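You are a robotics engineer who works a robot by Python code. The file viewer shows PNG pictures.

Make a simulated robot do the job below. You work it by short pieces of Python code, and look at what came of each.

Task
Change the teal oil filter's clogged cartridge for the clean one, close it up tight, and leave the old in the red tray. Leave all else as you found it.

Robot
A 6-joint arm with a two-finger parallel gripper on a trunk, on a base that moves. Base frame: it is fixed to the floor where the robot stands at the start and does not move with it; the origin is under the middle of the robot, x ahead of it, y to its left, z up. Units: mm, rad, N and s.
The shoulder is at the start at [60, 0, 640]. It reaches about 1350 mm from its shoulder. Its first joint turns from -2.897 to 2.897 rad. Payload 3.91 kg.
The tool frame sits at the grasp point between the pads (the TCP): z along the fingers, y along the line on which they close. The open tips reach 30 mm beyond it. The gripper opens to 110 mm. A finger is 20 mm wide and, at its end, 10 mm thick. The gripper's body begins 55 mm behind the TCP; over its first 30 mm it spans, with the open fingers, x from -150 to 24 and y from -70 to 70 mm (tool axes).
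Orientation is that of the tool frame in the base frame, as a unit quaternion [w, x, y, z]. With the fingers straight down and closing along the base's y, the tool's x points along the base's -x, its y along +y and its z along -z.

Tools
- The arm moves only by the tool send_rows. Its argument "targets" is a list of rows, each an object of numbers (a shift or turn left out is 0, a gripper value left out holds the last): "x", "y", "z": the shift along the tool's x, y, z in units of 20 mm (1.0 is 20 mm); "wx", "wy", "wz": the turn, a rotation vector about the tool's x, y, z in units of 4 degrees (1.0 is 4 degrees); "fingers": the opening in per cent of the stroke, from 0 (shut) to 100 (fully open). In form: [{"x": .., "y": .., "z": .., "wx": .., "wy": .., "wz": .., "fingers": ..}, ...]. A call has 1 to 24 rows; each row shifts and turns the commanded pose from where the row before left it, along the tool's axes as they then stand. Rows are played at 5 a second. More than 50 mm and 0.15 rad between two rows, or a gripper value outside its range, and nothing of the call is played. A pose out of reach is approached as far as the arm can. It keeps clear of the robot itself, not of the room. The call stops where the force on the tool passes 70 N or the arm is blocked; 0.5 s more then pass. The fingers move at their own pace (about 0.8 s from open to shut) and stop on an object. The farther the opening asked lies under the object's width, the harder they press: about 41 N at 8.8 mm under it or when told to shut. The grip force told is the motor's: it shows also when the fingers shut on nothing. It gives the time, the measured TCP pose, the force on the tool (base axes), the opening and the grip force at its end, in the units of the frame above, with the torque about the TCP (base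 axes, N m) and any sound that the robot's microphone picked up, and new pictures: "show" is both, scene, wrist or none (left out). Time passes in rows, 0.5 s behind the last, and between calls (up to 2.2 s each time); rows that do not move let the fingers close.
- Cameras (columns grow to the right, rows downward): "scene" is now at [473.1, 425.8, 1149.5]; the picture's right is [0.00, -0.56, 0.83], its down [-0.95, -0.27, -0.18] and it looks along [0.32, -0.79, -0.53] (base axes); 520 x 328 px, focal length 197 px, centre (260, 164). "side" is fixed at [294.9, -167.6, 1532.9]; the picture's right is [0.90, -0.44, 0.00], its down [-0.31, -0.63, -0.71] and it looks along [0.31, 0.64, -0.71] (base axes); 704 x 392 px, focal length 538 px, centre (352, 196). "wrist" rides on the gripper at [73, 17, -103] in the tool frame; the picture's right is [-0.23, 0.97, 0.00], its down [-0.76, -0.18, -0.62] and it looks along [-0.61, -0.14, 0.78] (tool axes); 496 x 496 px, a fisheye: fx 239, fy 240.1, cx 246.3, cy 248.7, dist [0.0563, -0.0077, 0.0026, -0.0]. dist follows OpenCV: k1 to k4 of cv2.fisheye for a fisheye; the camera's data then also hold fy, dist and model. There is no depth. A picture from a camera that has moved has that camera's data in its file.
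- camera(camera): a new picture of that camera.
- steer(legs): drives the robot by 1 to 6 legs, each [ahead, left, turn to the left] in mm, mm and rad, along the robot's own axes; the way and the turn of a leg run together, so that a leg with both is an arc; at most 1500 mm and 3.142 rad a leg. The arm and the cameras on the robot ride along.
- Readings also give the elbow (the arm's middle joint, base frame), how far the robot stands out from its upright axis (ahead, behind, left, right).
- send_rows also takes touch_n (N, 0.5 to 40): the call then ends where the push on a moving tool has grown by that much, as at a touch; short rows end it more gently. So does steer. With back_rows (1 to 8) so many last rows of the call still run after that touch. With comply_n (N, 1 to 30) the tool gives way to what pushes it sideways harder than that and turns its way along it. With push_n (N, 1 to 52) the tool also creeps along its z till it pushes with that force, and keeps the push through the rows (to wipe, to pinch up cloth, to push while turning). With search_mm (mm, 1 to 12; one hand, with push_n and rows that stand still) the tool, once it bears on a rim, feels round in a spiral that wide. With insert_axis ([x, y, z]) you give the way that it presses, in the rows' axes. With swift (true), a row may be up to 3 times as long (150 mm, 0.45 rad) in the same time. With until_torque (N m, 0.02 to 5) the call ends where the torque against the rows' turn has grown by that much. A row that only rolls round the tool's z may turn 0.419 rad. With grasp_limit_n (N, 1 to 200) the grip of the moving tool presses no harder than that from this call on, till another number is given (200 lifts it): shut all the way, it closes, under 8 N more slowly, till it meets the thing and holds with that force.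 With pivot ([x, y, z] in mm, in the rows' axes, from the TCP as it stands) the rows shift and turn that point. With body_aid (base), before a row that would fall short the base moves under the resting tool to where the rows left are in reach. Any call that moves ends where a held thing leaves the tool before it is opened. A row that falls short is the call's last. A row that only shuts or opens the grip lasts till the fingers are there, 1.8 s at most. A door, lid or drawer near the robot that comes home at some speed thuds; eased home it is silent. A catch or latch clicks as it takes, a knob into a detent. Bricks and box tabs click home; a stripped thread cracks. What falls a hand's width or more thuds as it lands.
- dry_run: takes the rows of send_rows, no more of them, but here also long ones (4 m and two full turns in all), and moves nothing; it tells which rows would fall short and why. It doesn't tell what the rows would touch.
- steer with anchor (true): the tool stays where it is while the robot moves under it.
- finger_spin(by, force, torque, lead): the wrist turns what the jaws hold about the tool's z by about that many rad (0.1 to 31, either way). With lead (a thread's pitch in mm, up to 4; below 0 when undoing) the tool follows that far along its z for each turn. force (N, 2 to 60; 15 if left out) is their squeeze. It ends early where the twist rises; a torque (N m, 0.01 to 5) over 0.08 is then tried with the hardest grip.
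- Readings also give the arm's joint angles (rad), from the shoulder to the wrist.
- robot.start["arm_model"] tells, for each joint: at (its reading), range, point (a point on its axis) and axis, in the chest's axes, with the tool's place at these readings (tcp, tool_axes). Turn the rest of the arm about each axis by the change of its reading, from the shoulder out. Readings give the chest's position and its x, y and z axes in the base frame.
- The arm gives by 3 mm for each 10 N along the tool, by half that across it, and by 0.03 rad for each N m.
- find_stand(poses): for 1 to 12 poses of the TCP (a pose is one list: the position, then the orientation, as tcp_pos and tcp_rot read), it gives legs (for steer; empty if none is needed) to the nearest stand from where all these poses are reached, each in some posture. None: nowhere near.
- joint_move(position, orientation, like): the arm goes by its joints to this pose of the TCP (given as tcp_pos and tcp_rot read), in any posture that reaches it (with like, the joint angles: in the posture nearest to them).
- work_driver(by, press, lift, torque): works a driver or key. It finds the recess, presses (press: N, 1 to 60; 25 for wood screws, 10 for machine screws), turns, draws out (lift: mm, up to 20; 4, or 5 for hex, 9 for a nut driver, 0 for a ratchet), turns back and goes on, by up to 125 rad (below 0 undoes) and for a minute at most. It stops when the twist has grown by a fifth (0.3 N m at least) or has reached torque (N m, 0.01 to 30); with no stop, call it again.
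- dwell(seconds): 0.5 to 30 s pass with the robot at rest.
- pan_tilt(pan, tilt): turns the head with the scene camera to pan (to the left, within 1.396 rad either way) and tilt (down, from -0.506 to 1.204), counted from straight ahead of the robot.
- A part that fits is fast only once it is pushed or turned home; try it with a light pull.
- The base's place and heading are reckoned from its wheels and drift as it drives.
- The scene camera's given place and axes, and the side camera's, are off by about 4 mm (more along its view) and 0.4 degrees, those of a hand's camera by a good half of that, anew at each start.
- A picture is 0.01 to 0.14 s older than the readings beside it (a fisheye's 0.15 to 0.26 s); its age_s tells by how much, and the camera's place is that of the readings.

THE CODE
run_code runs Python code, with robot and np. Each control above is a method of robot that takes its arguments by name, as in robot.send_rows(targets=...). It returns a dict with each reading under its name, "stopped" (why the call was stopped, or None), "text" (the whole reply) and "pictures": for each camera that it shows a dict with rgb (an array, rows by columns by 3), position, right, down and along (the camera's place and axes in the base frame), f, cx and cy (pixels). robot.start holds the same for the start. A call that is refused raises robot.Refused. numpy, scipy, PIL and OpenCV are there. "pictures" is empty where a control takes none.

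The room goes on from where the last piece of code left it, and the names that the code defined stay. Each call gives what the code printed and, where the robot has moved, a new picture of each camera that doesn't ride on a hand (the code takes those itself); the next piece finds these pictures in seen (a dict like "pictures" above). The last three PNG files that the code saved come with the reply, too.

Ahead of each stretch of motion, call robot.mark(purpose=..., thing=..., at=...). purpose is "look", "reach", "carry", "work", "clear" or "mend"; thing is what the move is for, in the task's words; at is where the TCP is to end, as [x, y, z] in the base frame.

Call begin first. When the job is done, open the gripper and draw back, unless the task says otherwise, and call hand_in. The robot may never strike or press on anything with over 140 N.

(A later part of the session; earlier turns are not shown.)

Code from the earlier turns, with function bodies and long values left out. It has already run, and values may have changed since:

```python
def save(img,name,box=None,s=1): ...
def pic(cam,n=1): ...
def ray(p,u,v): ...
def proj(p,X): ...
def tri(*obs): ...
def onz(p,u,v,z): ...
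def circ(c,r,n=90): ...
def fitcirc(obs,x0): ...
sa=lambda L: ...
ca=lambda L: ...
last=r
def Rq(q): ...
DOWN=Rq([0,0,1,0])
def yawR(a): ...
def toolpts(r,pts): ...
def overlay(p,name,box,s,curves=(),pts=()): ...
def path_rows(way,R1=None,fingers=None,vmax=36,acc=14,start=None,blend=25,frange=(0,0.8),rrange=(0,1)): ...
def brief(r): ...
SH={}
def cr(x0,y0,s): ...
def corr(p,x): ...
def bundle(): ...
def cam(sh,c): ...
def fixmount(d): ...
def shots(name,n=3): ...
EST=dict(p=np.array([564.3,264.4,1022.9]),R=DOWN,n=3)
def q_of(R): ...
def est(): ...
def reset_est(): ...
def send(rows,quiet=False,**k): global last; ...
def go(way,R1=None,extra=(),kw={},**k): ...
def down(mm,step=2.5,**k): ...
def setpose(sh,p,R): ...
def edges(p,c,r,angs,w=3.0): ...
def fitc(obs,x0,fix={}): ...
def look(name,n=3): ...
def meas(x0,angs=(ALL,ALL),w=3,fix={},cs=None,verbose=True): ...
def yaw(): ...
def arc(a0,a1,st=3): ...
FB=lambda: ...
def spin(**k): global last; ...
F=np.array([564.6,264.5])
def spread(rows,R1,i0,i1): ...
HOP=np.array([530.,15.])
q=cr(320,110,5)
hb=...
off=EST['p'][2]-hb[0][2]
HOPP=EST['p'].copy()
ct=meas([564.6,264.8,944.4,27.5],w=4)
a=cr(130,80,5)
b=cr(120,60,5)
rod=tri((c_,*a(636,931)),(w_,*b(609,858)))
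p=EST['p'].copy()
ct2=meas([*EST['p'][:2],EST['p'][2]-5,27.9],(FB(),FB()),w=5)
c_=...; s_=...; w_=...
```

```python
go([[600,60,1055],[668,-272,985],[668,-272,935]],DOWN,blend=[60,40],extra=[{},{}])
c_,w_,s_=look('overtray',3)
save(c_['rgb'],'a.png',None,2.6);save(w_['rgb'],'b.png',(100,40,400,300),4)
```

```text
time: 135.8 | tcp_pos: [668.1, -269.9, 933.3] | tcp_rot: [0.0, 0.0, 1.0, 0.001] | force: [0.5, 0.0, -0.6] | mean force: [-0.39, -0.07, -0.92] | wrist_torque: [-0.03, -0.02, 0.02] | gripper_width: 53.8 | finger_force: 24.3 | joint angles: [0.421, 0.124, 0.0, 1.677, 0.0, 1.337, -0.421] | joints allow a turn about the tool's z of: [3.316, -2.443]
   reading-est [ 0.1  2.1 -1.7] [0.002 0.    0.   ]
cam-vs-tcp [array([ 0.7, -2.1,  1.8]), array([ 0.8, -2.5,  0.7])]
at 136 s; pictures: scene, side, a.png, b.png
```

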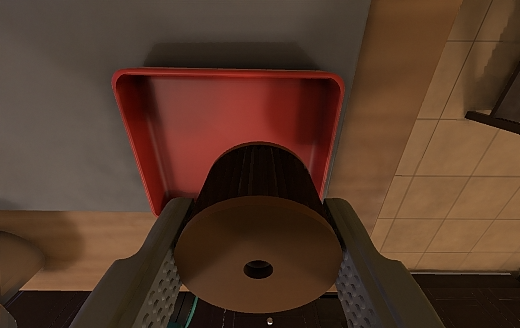

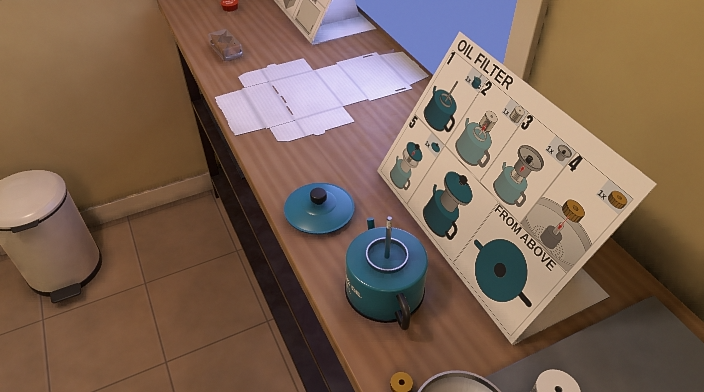

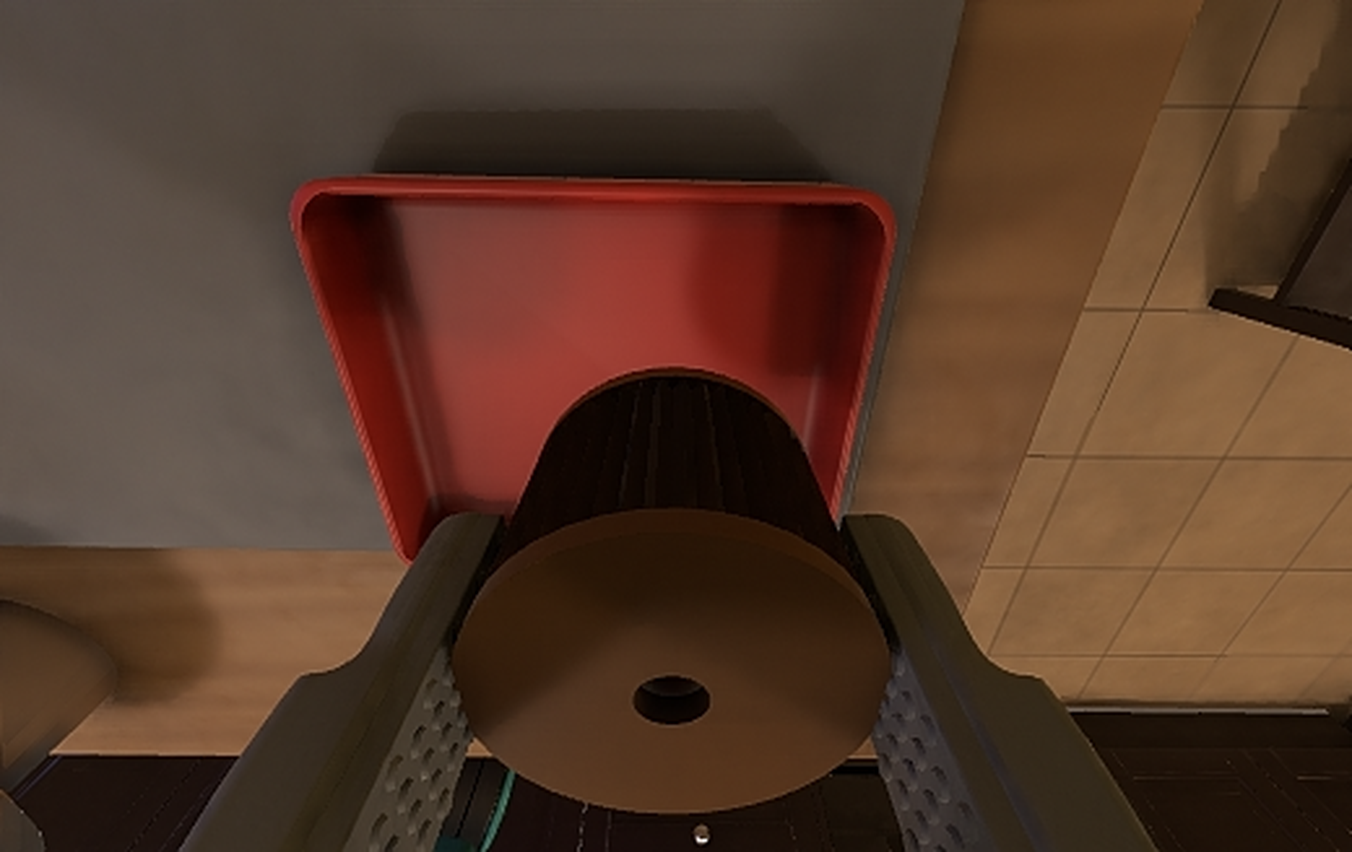

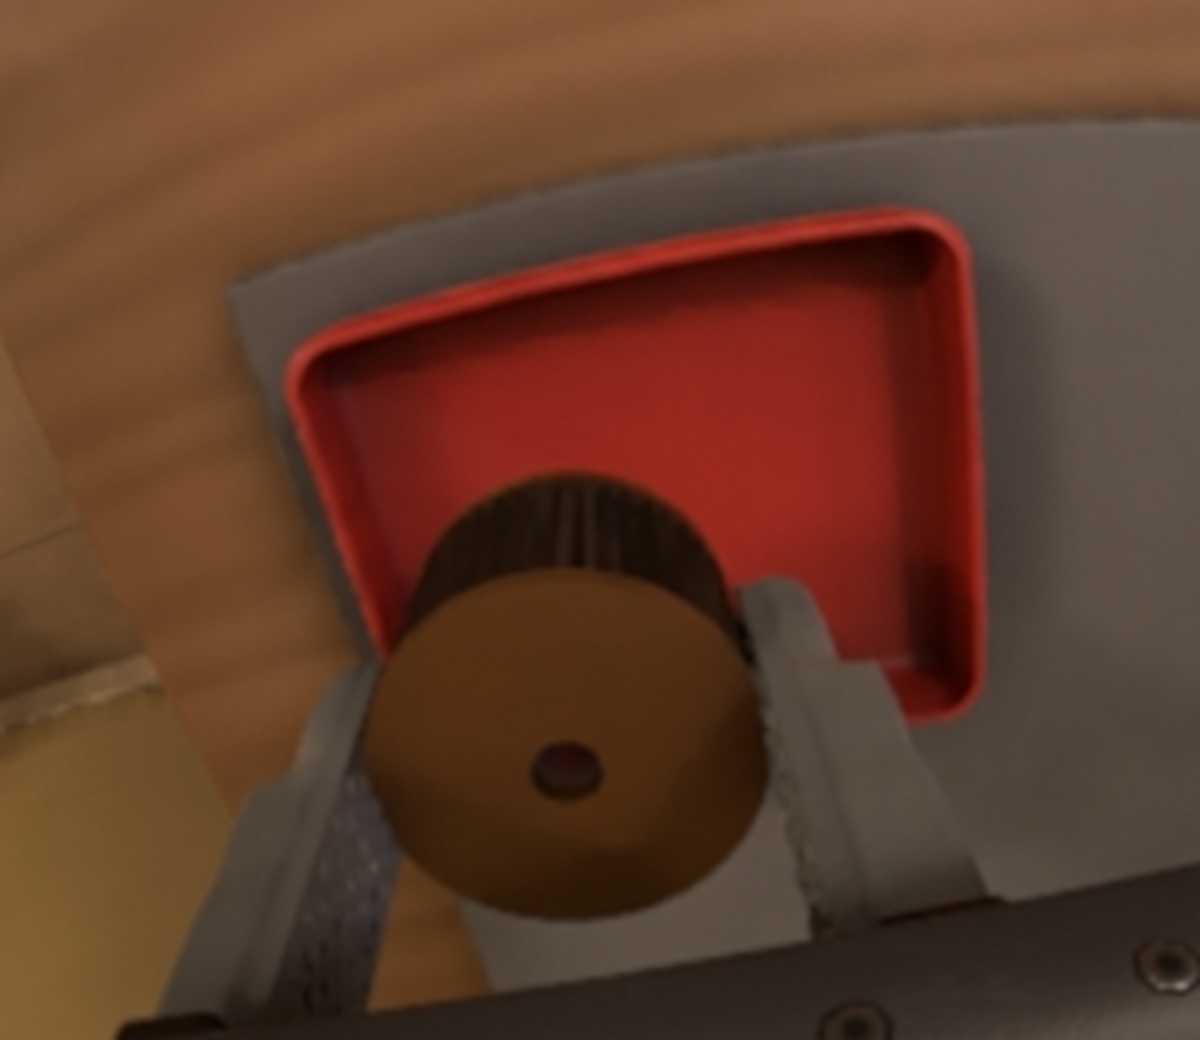

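```python
b=cr(100,40,4)
t1=tri((c_,300/2.6,190/2.6),(w_,*b(974,704)));print(t1)
z=t1[0][2];cs=np.array([t1[0],onz(c_,885/2.6,202/2.6,z),onz(w_,*b(297,358),z),onz(w_,*b(950,224),z)]);print(cs);T=cs.mean(0);print(T)
cb=fitc([(c_,[(672/2.6,366/2.6),(570/2.6,405/2.6),(780/2.6,407/2.6)]),(w_,[b(572,470)])],[*EST['p'][:2],885,27.9],{3:27.9});print(cb);off=EST['p'][2]-cb[0][2];print(off)
if abs(T[0]-668)<15 and abs(T[1]+265)<25:
    go([[T[0],T[1],915],[T[0],T[1],833+off+8]],DOWN,vmax=20,acc=10,blend=15)
    down(18,step=2,touch_n=3)
```

```text
(array([ 722.2, -189.8,  850.8]), [1.5, 1.5])
[[ 722.2 -189.8  850.8]
 [ 719.7 -316.6  850.8]
 [ 615.3 -313.   850.8]
 [ 616.8 -188.1  850.8]]
[ 668.5   -251.875  850.8  ]
(array([ 667.98, -271.54,  885.73,   27.9 ]), 0.02, 4)
48.75999999999999
time: 137.2 | tcp_pos: [668.6, -251.1, 889.2] | tcp_rot: [0.0, 0.0, 1.0, 0.001] | force: [0.1, -0.4, -1.3] | wrist_torque: [0.0, 0.02, 0.0] | gripper_width: 53.8 | finger_force: 24.5 | joint angles: [0.391, 0.124, 0.0, 1.759, 0.0, 1.255, -0.393] | joints allow a turn about the tool's z of: [3.316, -2.618]
   reading-est [ 0.1  0.8 -0.6] [0.002 0.    0.   ]
time: 138.8 | tcp_pos: [669.8, -250.4, 882.6] | tcp_rot: [-0.001, 0.0, 1.0, 0.001] | force: [-0.2, -0.4, -0.2] | wrist_torque: [-0.01, -0.01, -0.02] | gripper_width: 53.8 | finger_force: 24.7 | joint angles: [0.391, 0.129, 0.0, 1.766, 0.0, 1.244, -0.393] | joints allow a turn about the tool's z of: [3.316, -2.618] | stopped in row 5: the force on the tool changed by as much as was asked; the commanded pose now lies on the row's line, as far along as the tool got
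   reading-est [ 1.3  1.2 11. ] [0.0015 0.002  0.    ]
at 139 s; pictures: scene, side
```

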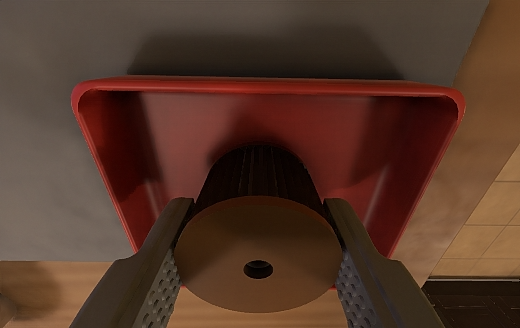

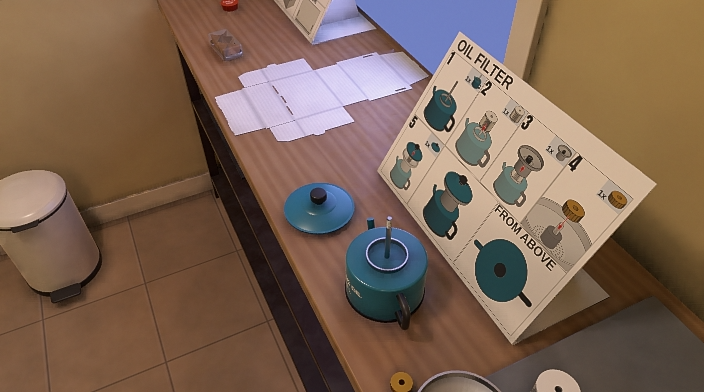

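```python
p=EST['p'].copy();NEW=np.array([666.3,-2.5])
robot.mark(purpose='clear',thing='clogged cartridge',at=[p[0],p[1],930])
send([{'fingers':76/1.1}],quiet=True)
robot.mark(purpose='reach',thing='clean cartridge',at=[*NEW,879])
go([[p[0],p[1],950],[*NEW,945],[*NEW,920]],DOWN,blend=[30,25],extra=[{},{}],vmax=32)
c_,w_,s_=look('overnew')
ct=meas([*NEW,874,27.9],w=6)
save(c_['rgb'],'a.png',None,2.6);save(w_['rgb'],'b.png',(20,20,420,320),3)
```

```text
time: 143.1 | tcp_pos: [668.5, -1.9, 921.1] | tcp_rot: [-0.001, 0.0, 1.0, 0.002] | force: [0.6, -0.1, 1.1] | mean force: [0.0, 0.2, -0.34] | wrist_torque: [-0.02, -0.02, 0.0] | gripper_width: 76.6 | finger_force: 0.1 | joint angles: [0.005, 0.031, 0.0, 1.812, 0.002, 1.297, -0.005] | joints allow a turn about the tool's z of: [2.967, -2.967]
   reading-est [2.2 0.6 1.1] [0.004 0.002 0.   ]
cam-vs-tcp [array([-0.4, -1.7,  0.1]), array([-0. , -3.1, -1.3])]
[666.79  -3.37 875.06  27.66] 0.26 180 [array([666.84,  -2.82]), array([666.83,  -3.66])] rel [ -0.17  -1.05 -45.27]
at 143 s; pictures: scene, side, a.png, b.png
```

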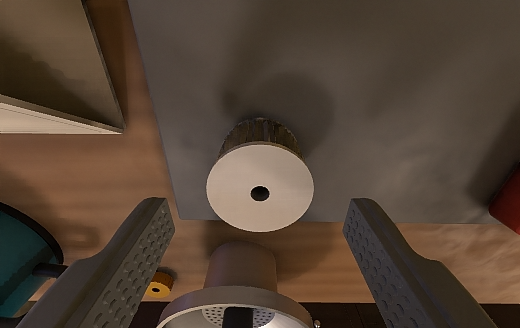

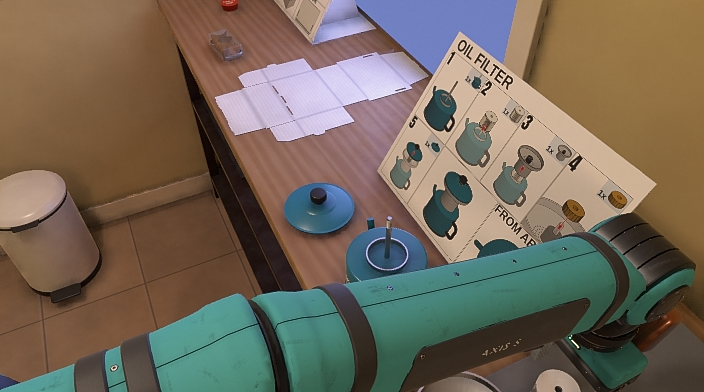

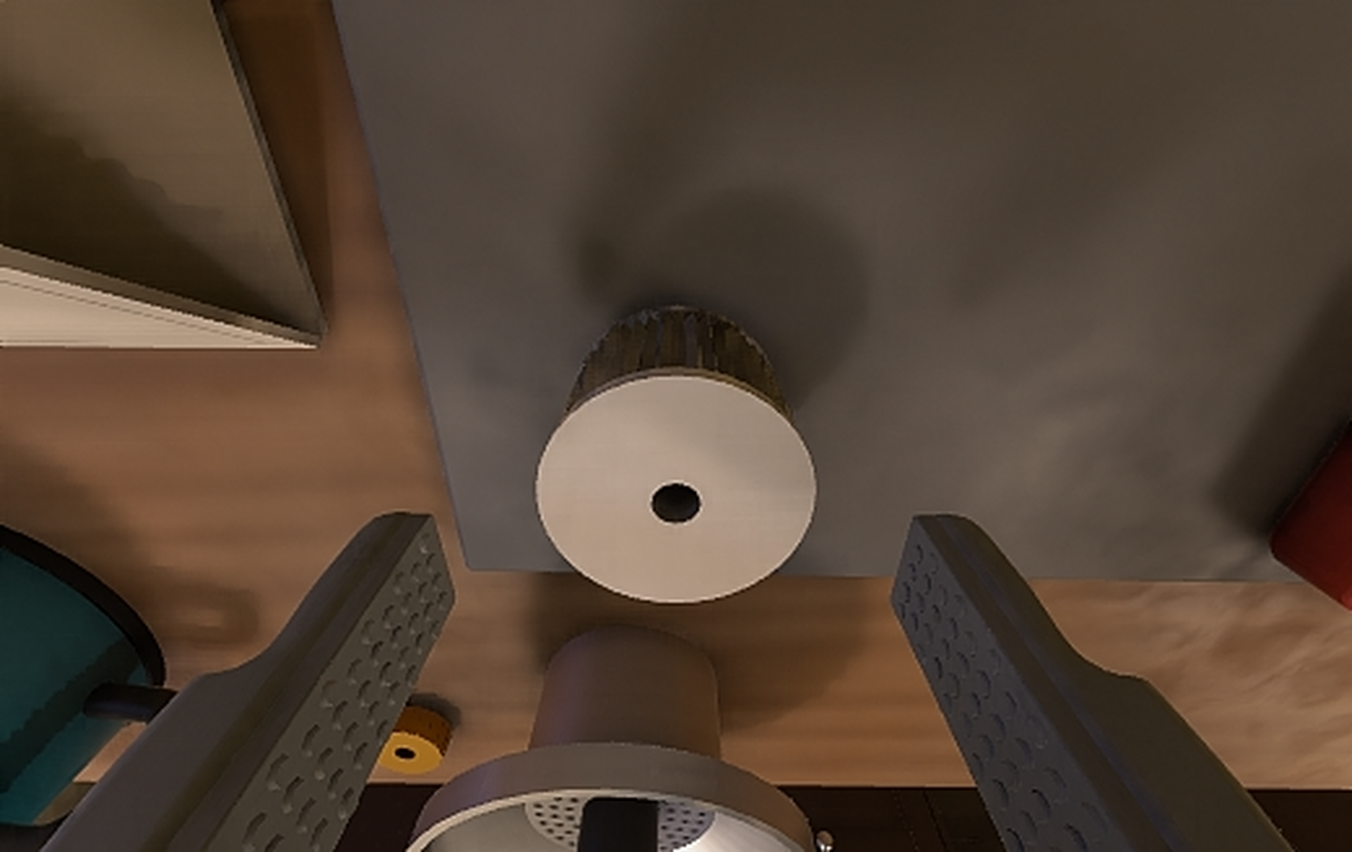

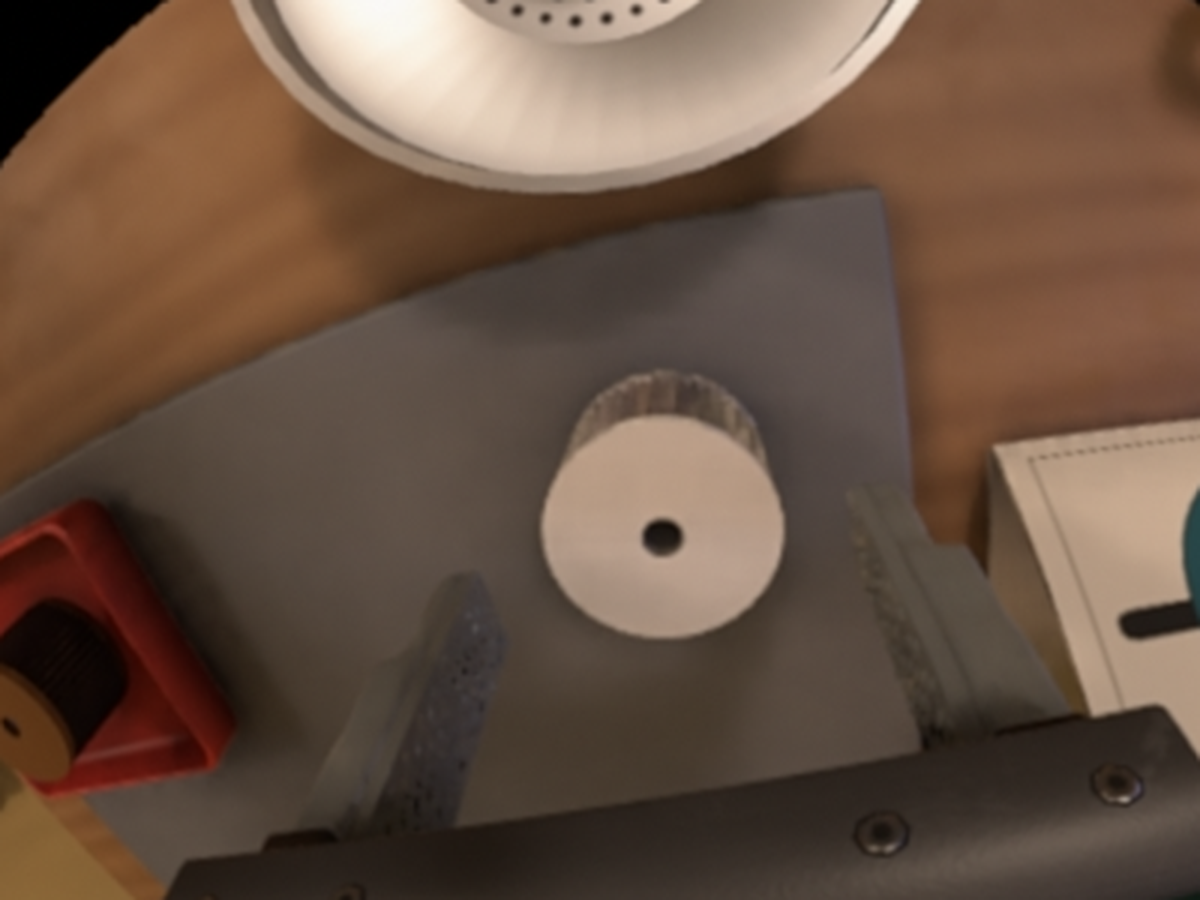

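```python
go([[ct[0],-2.9,ct[2]+5]],DOWN,vmax=16,acc=10,extra=[{'fingers':0},{}],kw=dict(grasp_limit_n=25))
c_,w_,s_=look('newgrip',2)
g=meas([*EST['p'][:2],EST['p'][2]-5,27.9],(FB(),FB()),w=5);G=g[:3]-EST['p']
ROD=np.array([564.3,264.9,984.8])
robot.mark(purpose='carry',thing='clean cartridge',at=[ROD[0],ROD[1],949])
p=EST['p'].copy();t=ROD[:2]-G[:2]
go([[p[0],p[1],975],[575,130,1066],[*t,1066],[*t,1044]],DOWN,blend=[50,50,15],extra=[{},{},{}],vmax=30,acc=10)
c_,w_,s_=look('newover',3)
g=meas([*(EST['p']+G),27.9],(FB(),FB()),w=3)
col=meas([564.7,265.2,907,31.7],(arc(-110,111),arc(70,291)),w=1.5)
ref=(cam('oldup','scene'),cam('oldup','wrist'))
print('ref',SH['oldup']['pos']);meas([564.7,265.2,907,31.7],(arc(-110,111),arc(70,291)),w=1.5,cs=ref)
save(c_['rgb'],'a.png',(160,40,360,320),4);save(w_['rgb'],'b.png',(140,80,340,290),5);save(s_['rgb'],'c.png',(350,160,430,280),9)
```

```text
time: 145.7 | tcp_pos: [669.1, -3.9, 879.5] | tcp_rot: [0.002, 0.0, 1.0, 0.001] | force: [-0.2, 0.4, 0.2] | mean force: [0.57, 0.25, 0.38] | wrist_torque: [0.01, -0.03, -0.02] | gripper_width: 54.0 | finger_force: 22.4 | joint angles: [0.007, 0.045, 0.0, 1.871, 0.002, 1.218, -0.007] | joints allow a turn about the tool's z of: [2.967, -2.967]
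   reading-est [ 2.3 -1.  -0.6] [ 0.002 -0.004  0.   ]
cam-vs-tcp [array([-1.2, -0.8,  1.2]), array([-2. , -1.4, -0. ])]
[666.42  -3.3  874.31  28.19] 0.17 135 [array([666.39,  -3.26]), array([666.5 ,  -3.35])] rel [-1.06 -0.1  -5.58]
time: 150.5 | tcp_pos: [562.9, 266.1, 1042.7] | tcp_rot: [0.002, 0.0, 1.0, 0.0] | force: [0.1, 0.4, -0.9] | mean force: [0.25, -0.01, -0.5] | wrist_torque: [-0.01, -0.01, -0.03] | gripper_width: 54.0 | finger_force: 21.4 | joint angles: [-0.487, -0.049, 0.0, 1.676, -0.002, 1.511, 0.485] | joints allow a turn about the tool's z of: [2.443, -3.491]
   reading-est [-2.5  1.1 -1.3] [-0.    -0.004 -0.   ]
cam-vs-tcp [array([ 1. , -1.5,  1.2]), array([ 0.9, -2.2,  2. ])]
[ 563.53  265.21 1038.03   28.19] 0.16 138 [array([563.51, 265.21]), array([563.6 , 265.16])] rel [-1.09 -0.12 -5.58]
[565.28 265.01 908.04  31.49] 0.22 142 [array([565.33, 265.3 ]), array([565.12, 264.56])] rel [   0.66   -0.32 -135.57]
ref [ 564.4555  264.8881 1062.    ]
[564.44 265.43 908.85  31.64] 0.16 145 [array([564.44, 265.5 ]), array([564.43, 265.25])] rel [-1.8000e-01  1.0000e-01 -1.3476e+02]
at 150 s; pictures: scene, side, a.png, b.png, c.png
```

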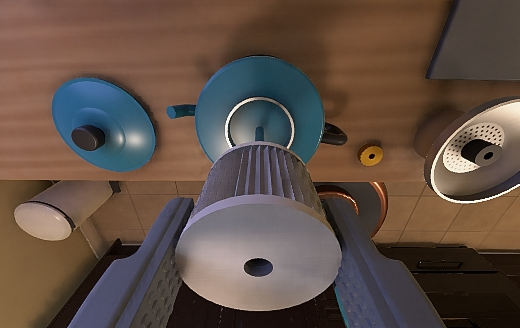

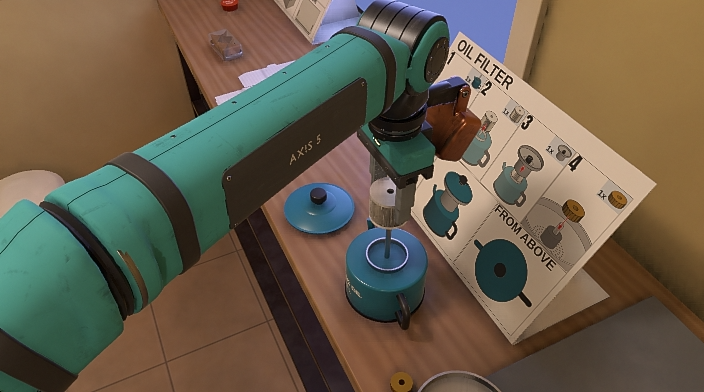

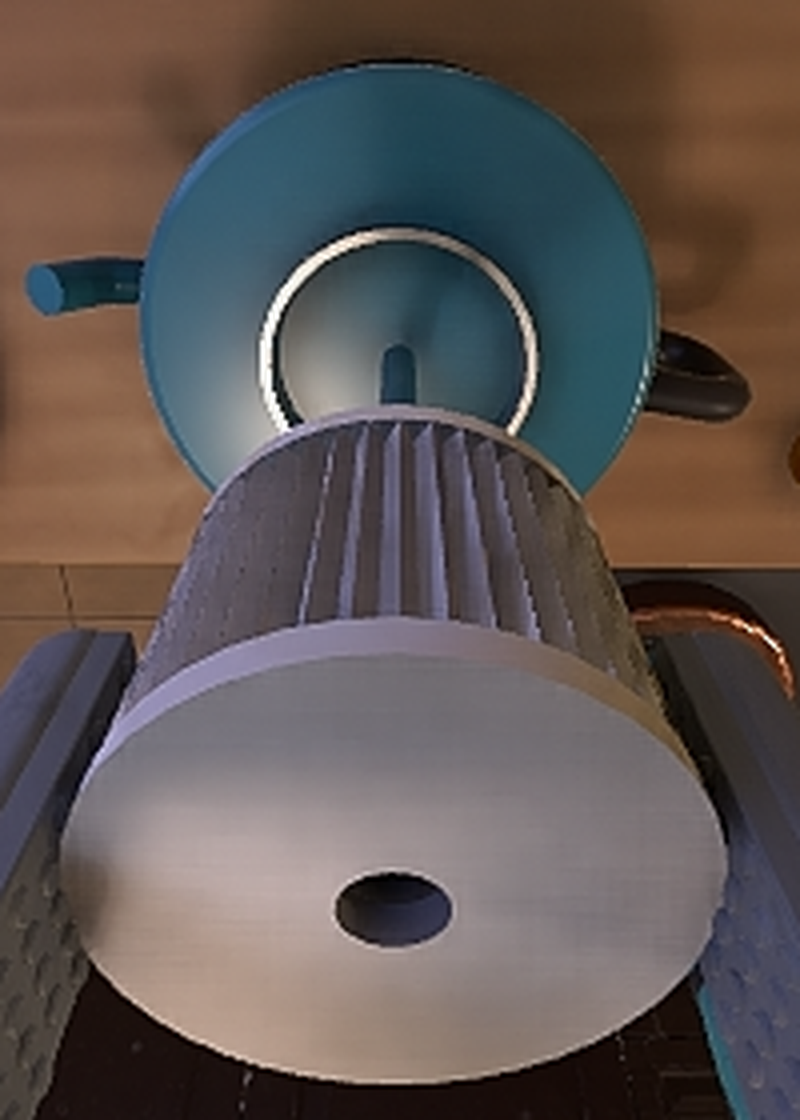

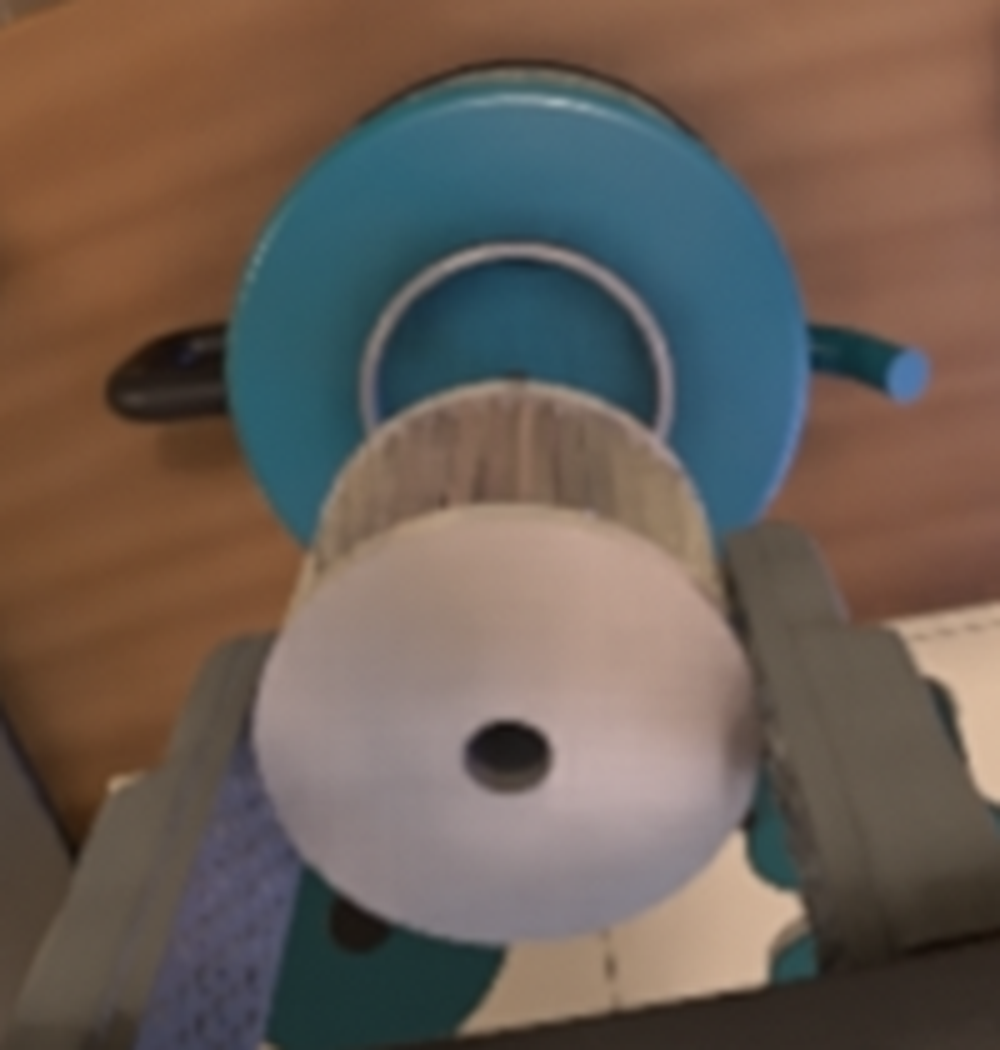

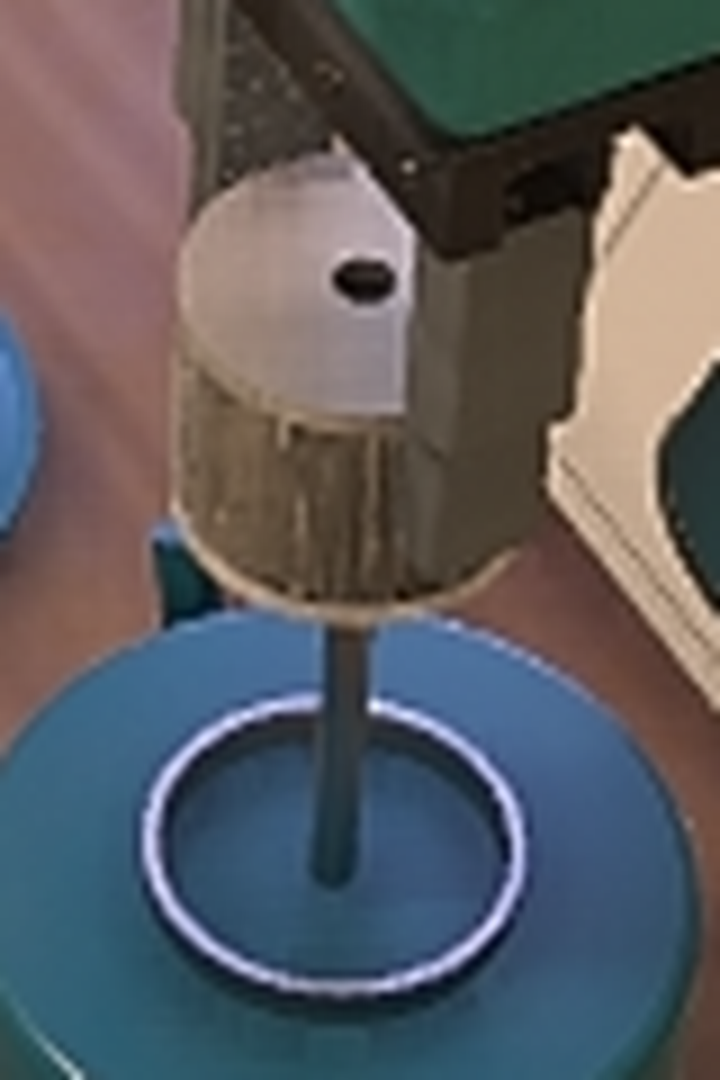

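```python
def brow(dx,dy,dz):
    d=EST['R'].inv().apply([dx,dy,dz])/20;return dict(x=float(d[0]),y=float(d[1]),z=float(d[2]))
rows=[brow(0.9,-0.2,-4)]+[brow(0,0,-5)]*17+[brow(0,0,-2.5)]*6
send(rows,touch_n=6)
c_,w_,s_=look('newseat',3)
g=meas([*(EST['p']+G),27.9],(FB(),FB()),w=3)
save(c_['rgb'],'a.png',(160,40,360,328),4);save(w_['rgb'],'b.png',(140,80,340,310),4);save(s_['rgb'],'c.png',(350,180,430,300),8)
```

```text
time: 155.5 | tcp_pos: [565.4, 264.6, 949.9] | tcp_rot: [0.002, 0.0, 1.0, 0.0] | force: [-0.5, 0.4, 1.1] | wrist_torque: [0.05, -0.02, 0.04] | gripper_width: 54.0 | finger_force: 22.0 | joint angles: [-0.483, -0.038, 0.0, 1.834, 0.0, 1.34, 0.482] | joints allow a turn about the tool's z of: [2.443, -3.491] | stopped in row 23: the force on the tool changed by as much as was asked; the commanded pose now lies on the row's line, as far along as the tool got
   reading-est [-0.1 -0.5 10.3] [-0.    -0.003 -0.   ]
cam-vs-tcp [array([ 0.1, -0.8,  0.8]), array([-0.7, -1.6,  0. ])]
[564.4  264.93 944.3   28.17] 0.2 125 [array([564.36, 264.88]), array([564.49, 265.01])] rel [-1.09 -0.04 -5.6 ]
at 156 s; pictures: scene, side, a.png, b.png, c.png
```

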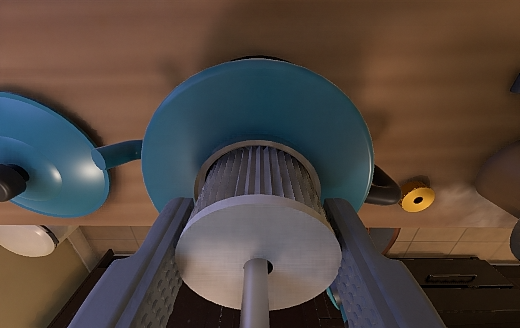

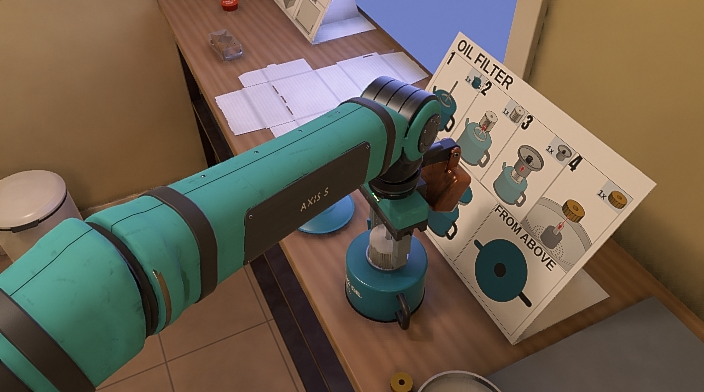

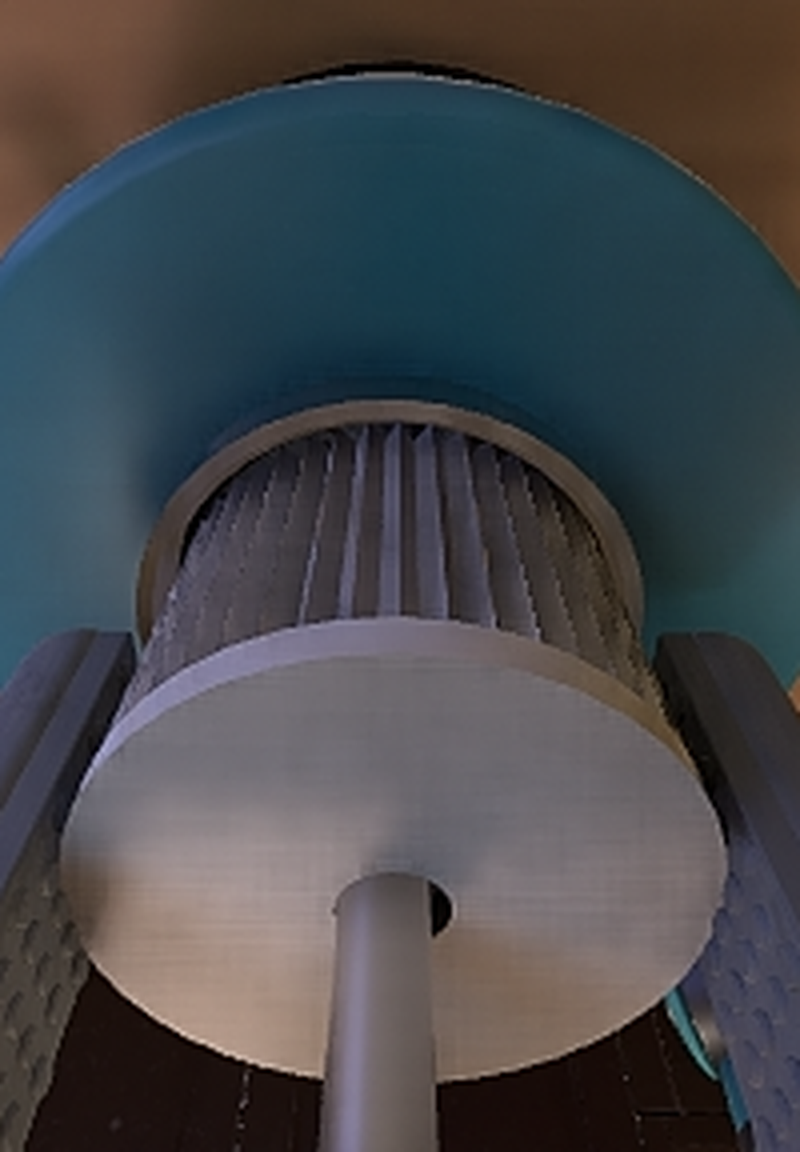

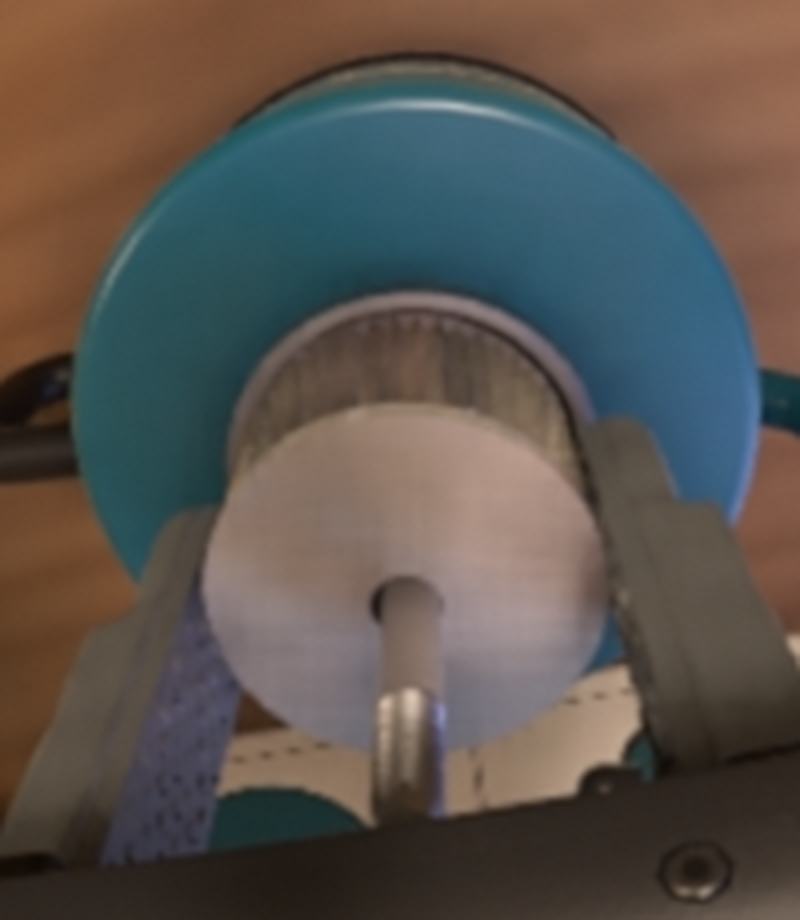

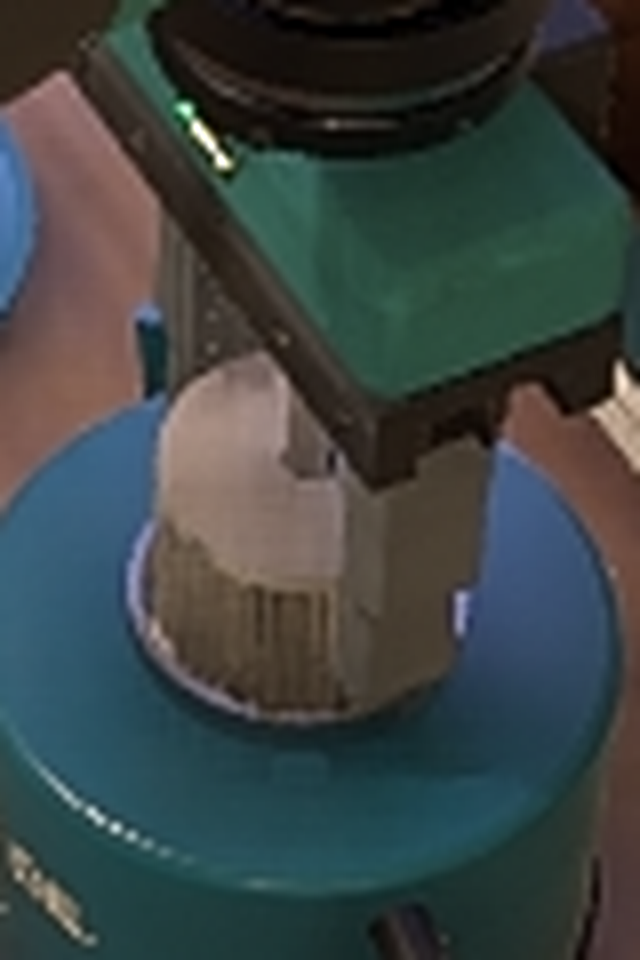

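```python
p=EST['p'].copy()
robot.mark(purpose='clear',thing='clean cartridge',at=[p[0],p[1],1030])
send([{'fingers':72/1.1}],quiet=True)
robot.mark(purpose='reach',thing='oil filter hopper',at=[HOPP[0],HOPP[1],901])
go([[p[0],p[1],1050],[*HOPP[:2],1030],[*HOPP[:2],930]],DOWN,blend=[25,60],fingers=38,frange=(0.45,1),extra=[{},{},{}],vmax=32,acc=12,kw=dict(grasp_limit_n=200))
c_,w_,s_=look('overhop')
fl=meas([*HOPP[:2],HOPP[2]-35,32.07],(arc(-80,81),arc(100,261)),w=4)
save(w_['rgb'],'b.png',(120,60,380,280),4)
```

```text
time: 160.7 | tcp_pos: [529.3, 14.7, 929.3] | tcp_rot: [0.0, 0.0, 1.0, -0.001] | force: [0.0, -0.4, 0.0] | mean force: [0.14, -0.05, -0.16] | wrist_torque: [0.02, -0.03, -0.01] | gripper_width: 38.2 | finger_force: 0.1 | joint angles: [-0.031, -0.202, 0.0, 2.028, -0.003, 1.314, 0.031] | joints allow a turn about the tool's z of: [2.967, -2.967]
   reading-est [-1.7  0.2 -0.7] [-0.002 -0.     0.   ]
cam-vs-tcp [array([ 0.4, -1.2,  1.9]), array([ 0.7, -1.3, -0.1])]
[532.36  16.05 864.98  31.75] 0.14 99 [array([532.44,  15.7 ]), array([532.35,  16.32])] rel [  1.9    1.49 -64.81]
at 161 s; pictures: scene, side, b.png
```

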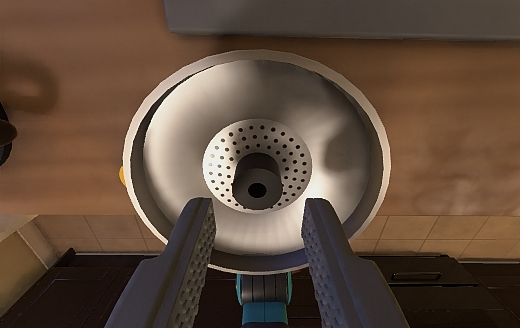

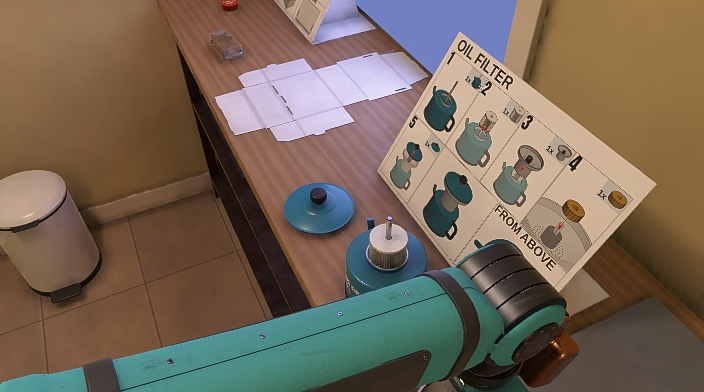

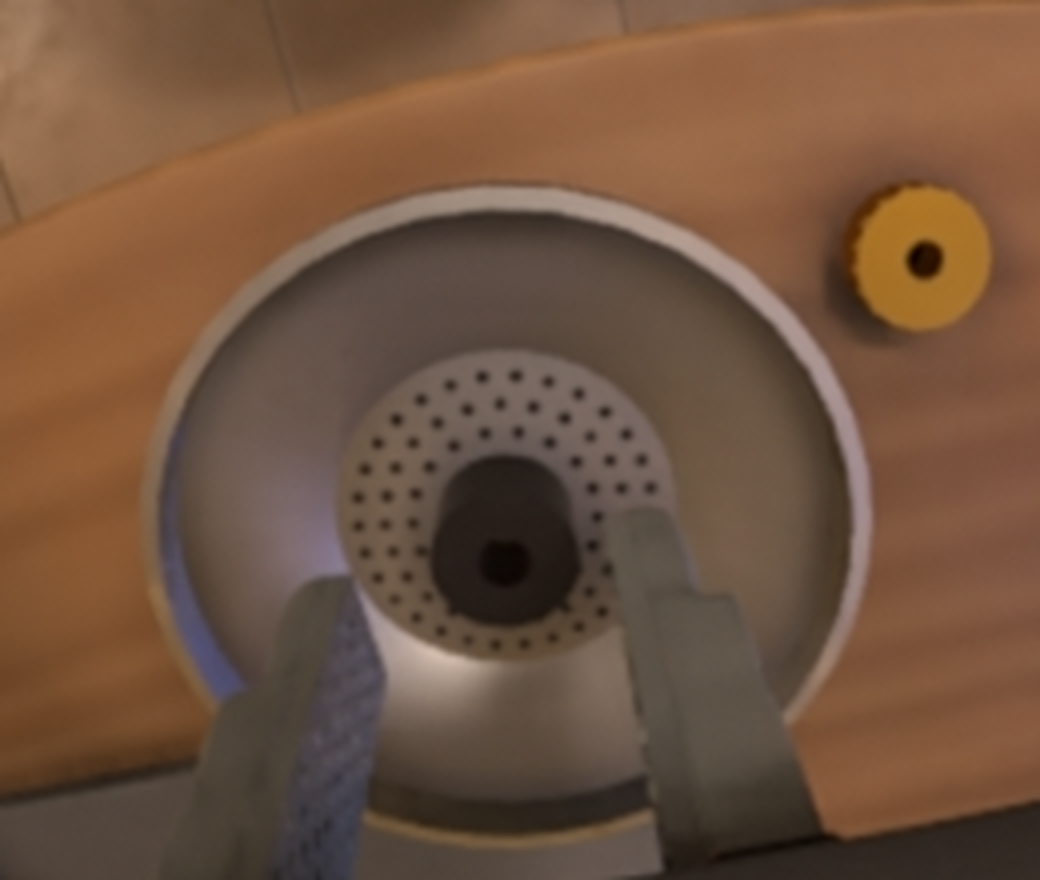

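```python
go([[fl[0],15.7,fl[2]+34.8]],DOWN,vmax=14,acc=10,extra=[{'fingers':0},{},{}])
c_,w_,s_=look('hopgrip2',2)
g=meas([*EST['p'][:2],EST['p'][2]-34.8,32.07],(arc(-80,81),arc(100,261)),w=3);G=g[:3]-EST['p']
ROD=np.array([564.5,265.3,984.8])
robot.mark(purpose='carry',thing='oil filter hopper',at=[ROD[0],ROD[1],982])
p=EST['p'].copy();t=ROD[:2]-G[:2]
go([[p[0],p[1],1098],[*t,1098],[*t,1036]],DOWN,blend=[90,22],extra=[{},{},{}],vmax=30,acc=10)
c_,w_,s_=look('hopover',3)
g=meas([*(EST['p']+G),32.07],(arc(-80,81),arc(100,261)),w=3)
save(w_['rgb'],'b.png',None,2.2);save(s_['rgb'],'c.png',(320,130,470,340),5)
```

```text
time: 162.7 | tcp_pos: [532.0, 14.9, 900.5] | tcp_rot: [0.0, -0.001, 1.0, 0.0] | force: [-0.9, -0.4, 0.4] | mean force: [-0.45, -0.22, 0.17] | wrist_torque: [0.02, 0.0, -0.03] | gripper_width: 24.9 | finger_force: 41.0 | joint angles: [-0.033, -0.187, 0.0, 2.068, -0.003, 1.258, 0.033] | joints allow a turn about the tool's z of: [2.967, -2.967]
   reading-est [-0.4 -0.8  0.7] [-0.    -0.     0.002]
cam-vs-tcp [array([ 0.7, -0.6,  1.1]), array([-0.5, -0.3, -0.1])]
[531.28  15.44 866.07  32.06] 0.06 105 [array([531.28,  15.44]), array([531.27,  15.43])] rel [-9.700e-01 -2.000e-02 -3.393e+01]
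time: 167.9 | tcp_pos: [565.6, 266.7, 1036.9] | tcp_rot: [-0.001, 0.0, 1.0, -0.001] | force: [0.9, 0.9, -2.2] | mean force: [0.26, 0.1, -1.8] | wrist_torque: [0.02, 0.02, -0.01] | gripper_width: 24.9 | finger_force: 41.0 | joint angles: [-0.485, -0.045, 0.0, 1.682, -0.003, 1.503, 0.485] | joints allow a turn about the tool's z of: [2.443, -3.491]
   reading-est [0.1 1.4 0.9] [-0.002  0.002  0.   ]
cam-vs-tcp [array([ 0.6, -1.4,  0.4]), array([-0. , -0.3, -0.6])]
[ 564.56  265.7  1002.41   32.07] 0.05 104 [array([564.57, 265.7 ]), array([564.56, 265.69])] rel [-9.500e-01 -3.000e-02 -3.386e+01]
at 168 s; pictures: scene, side, b.png, c.png
```

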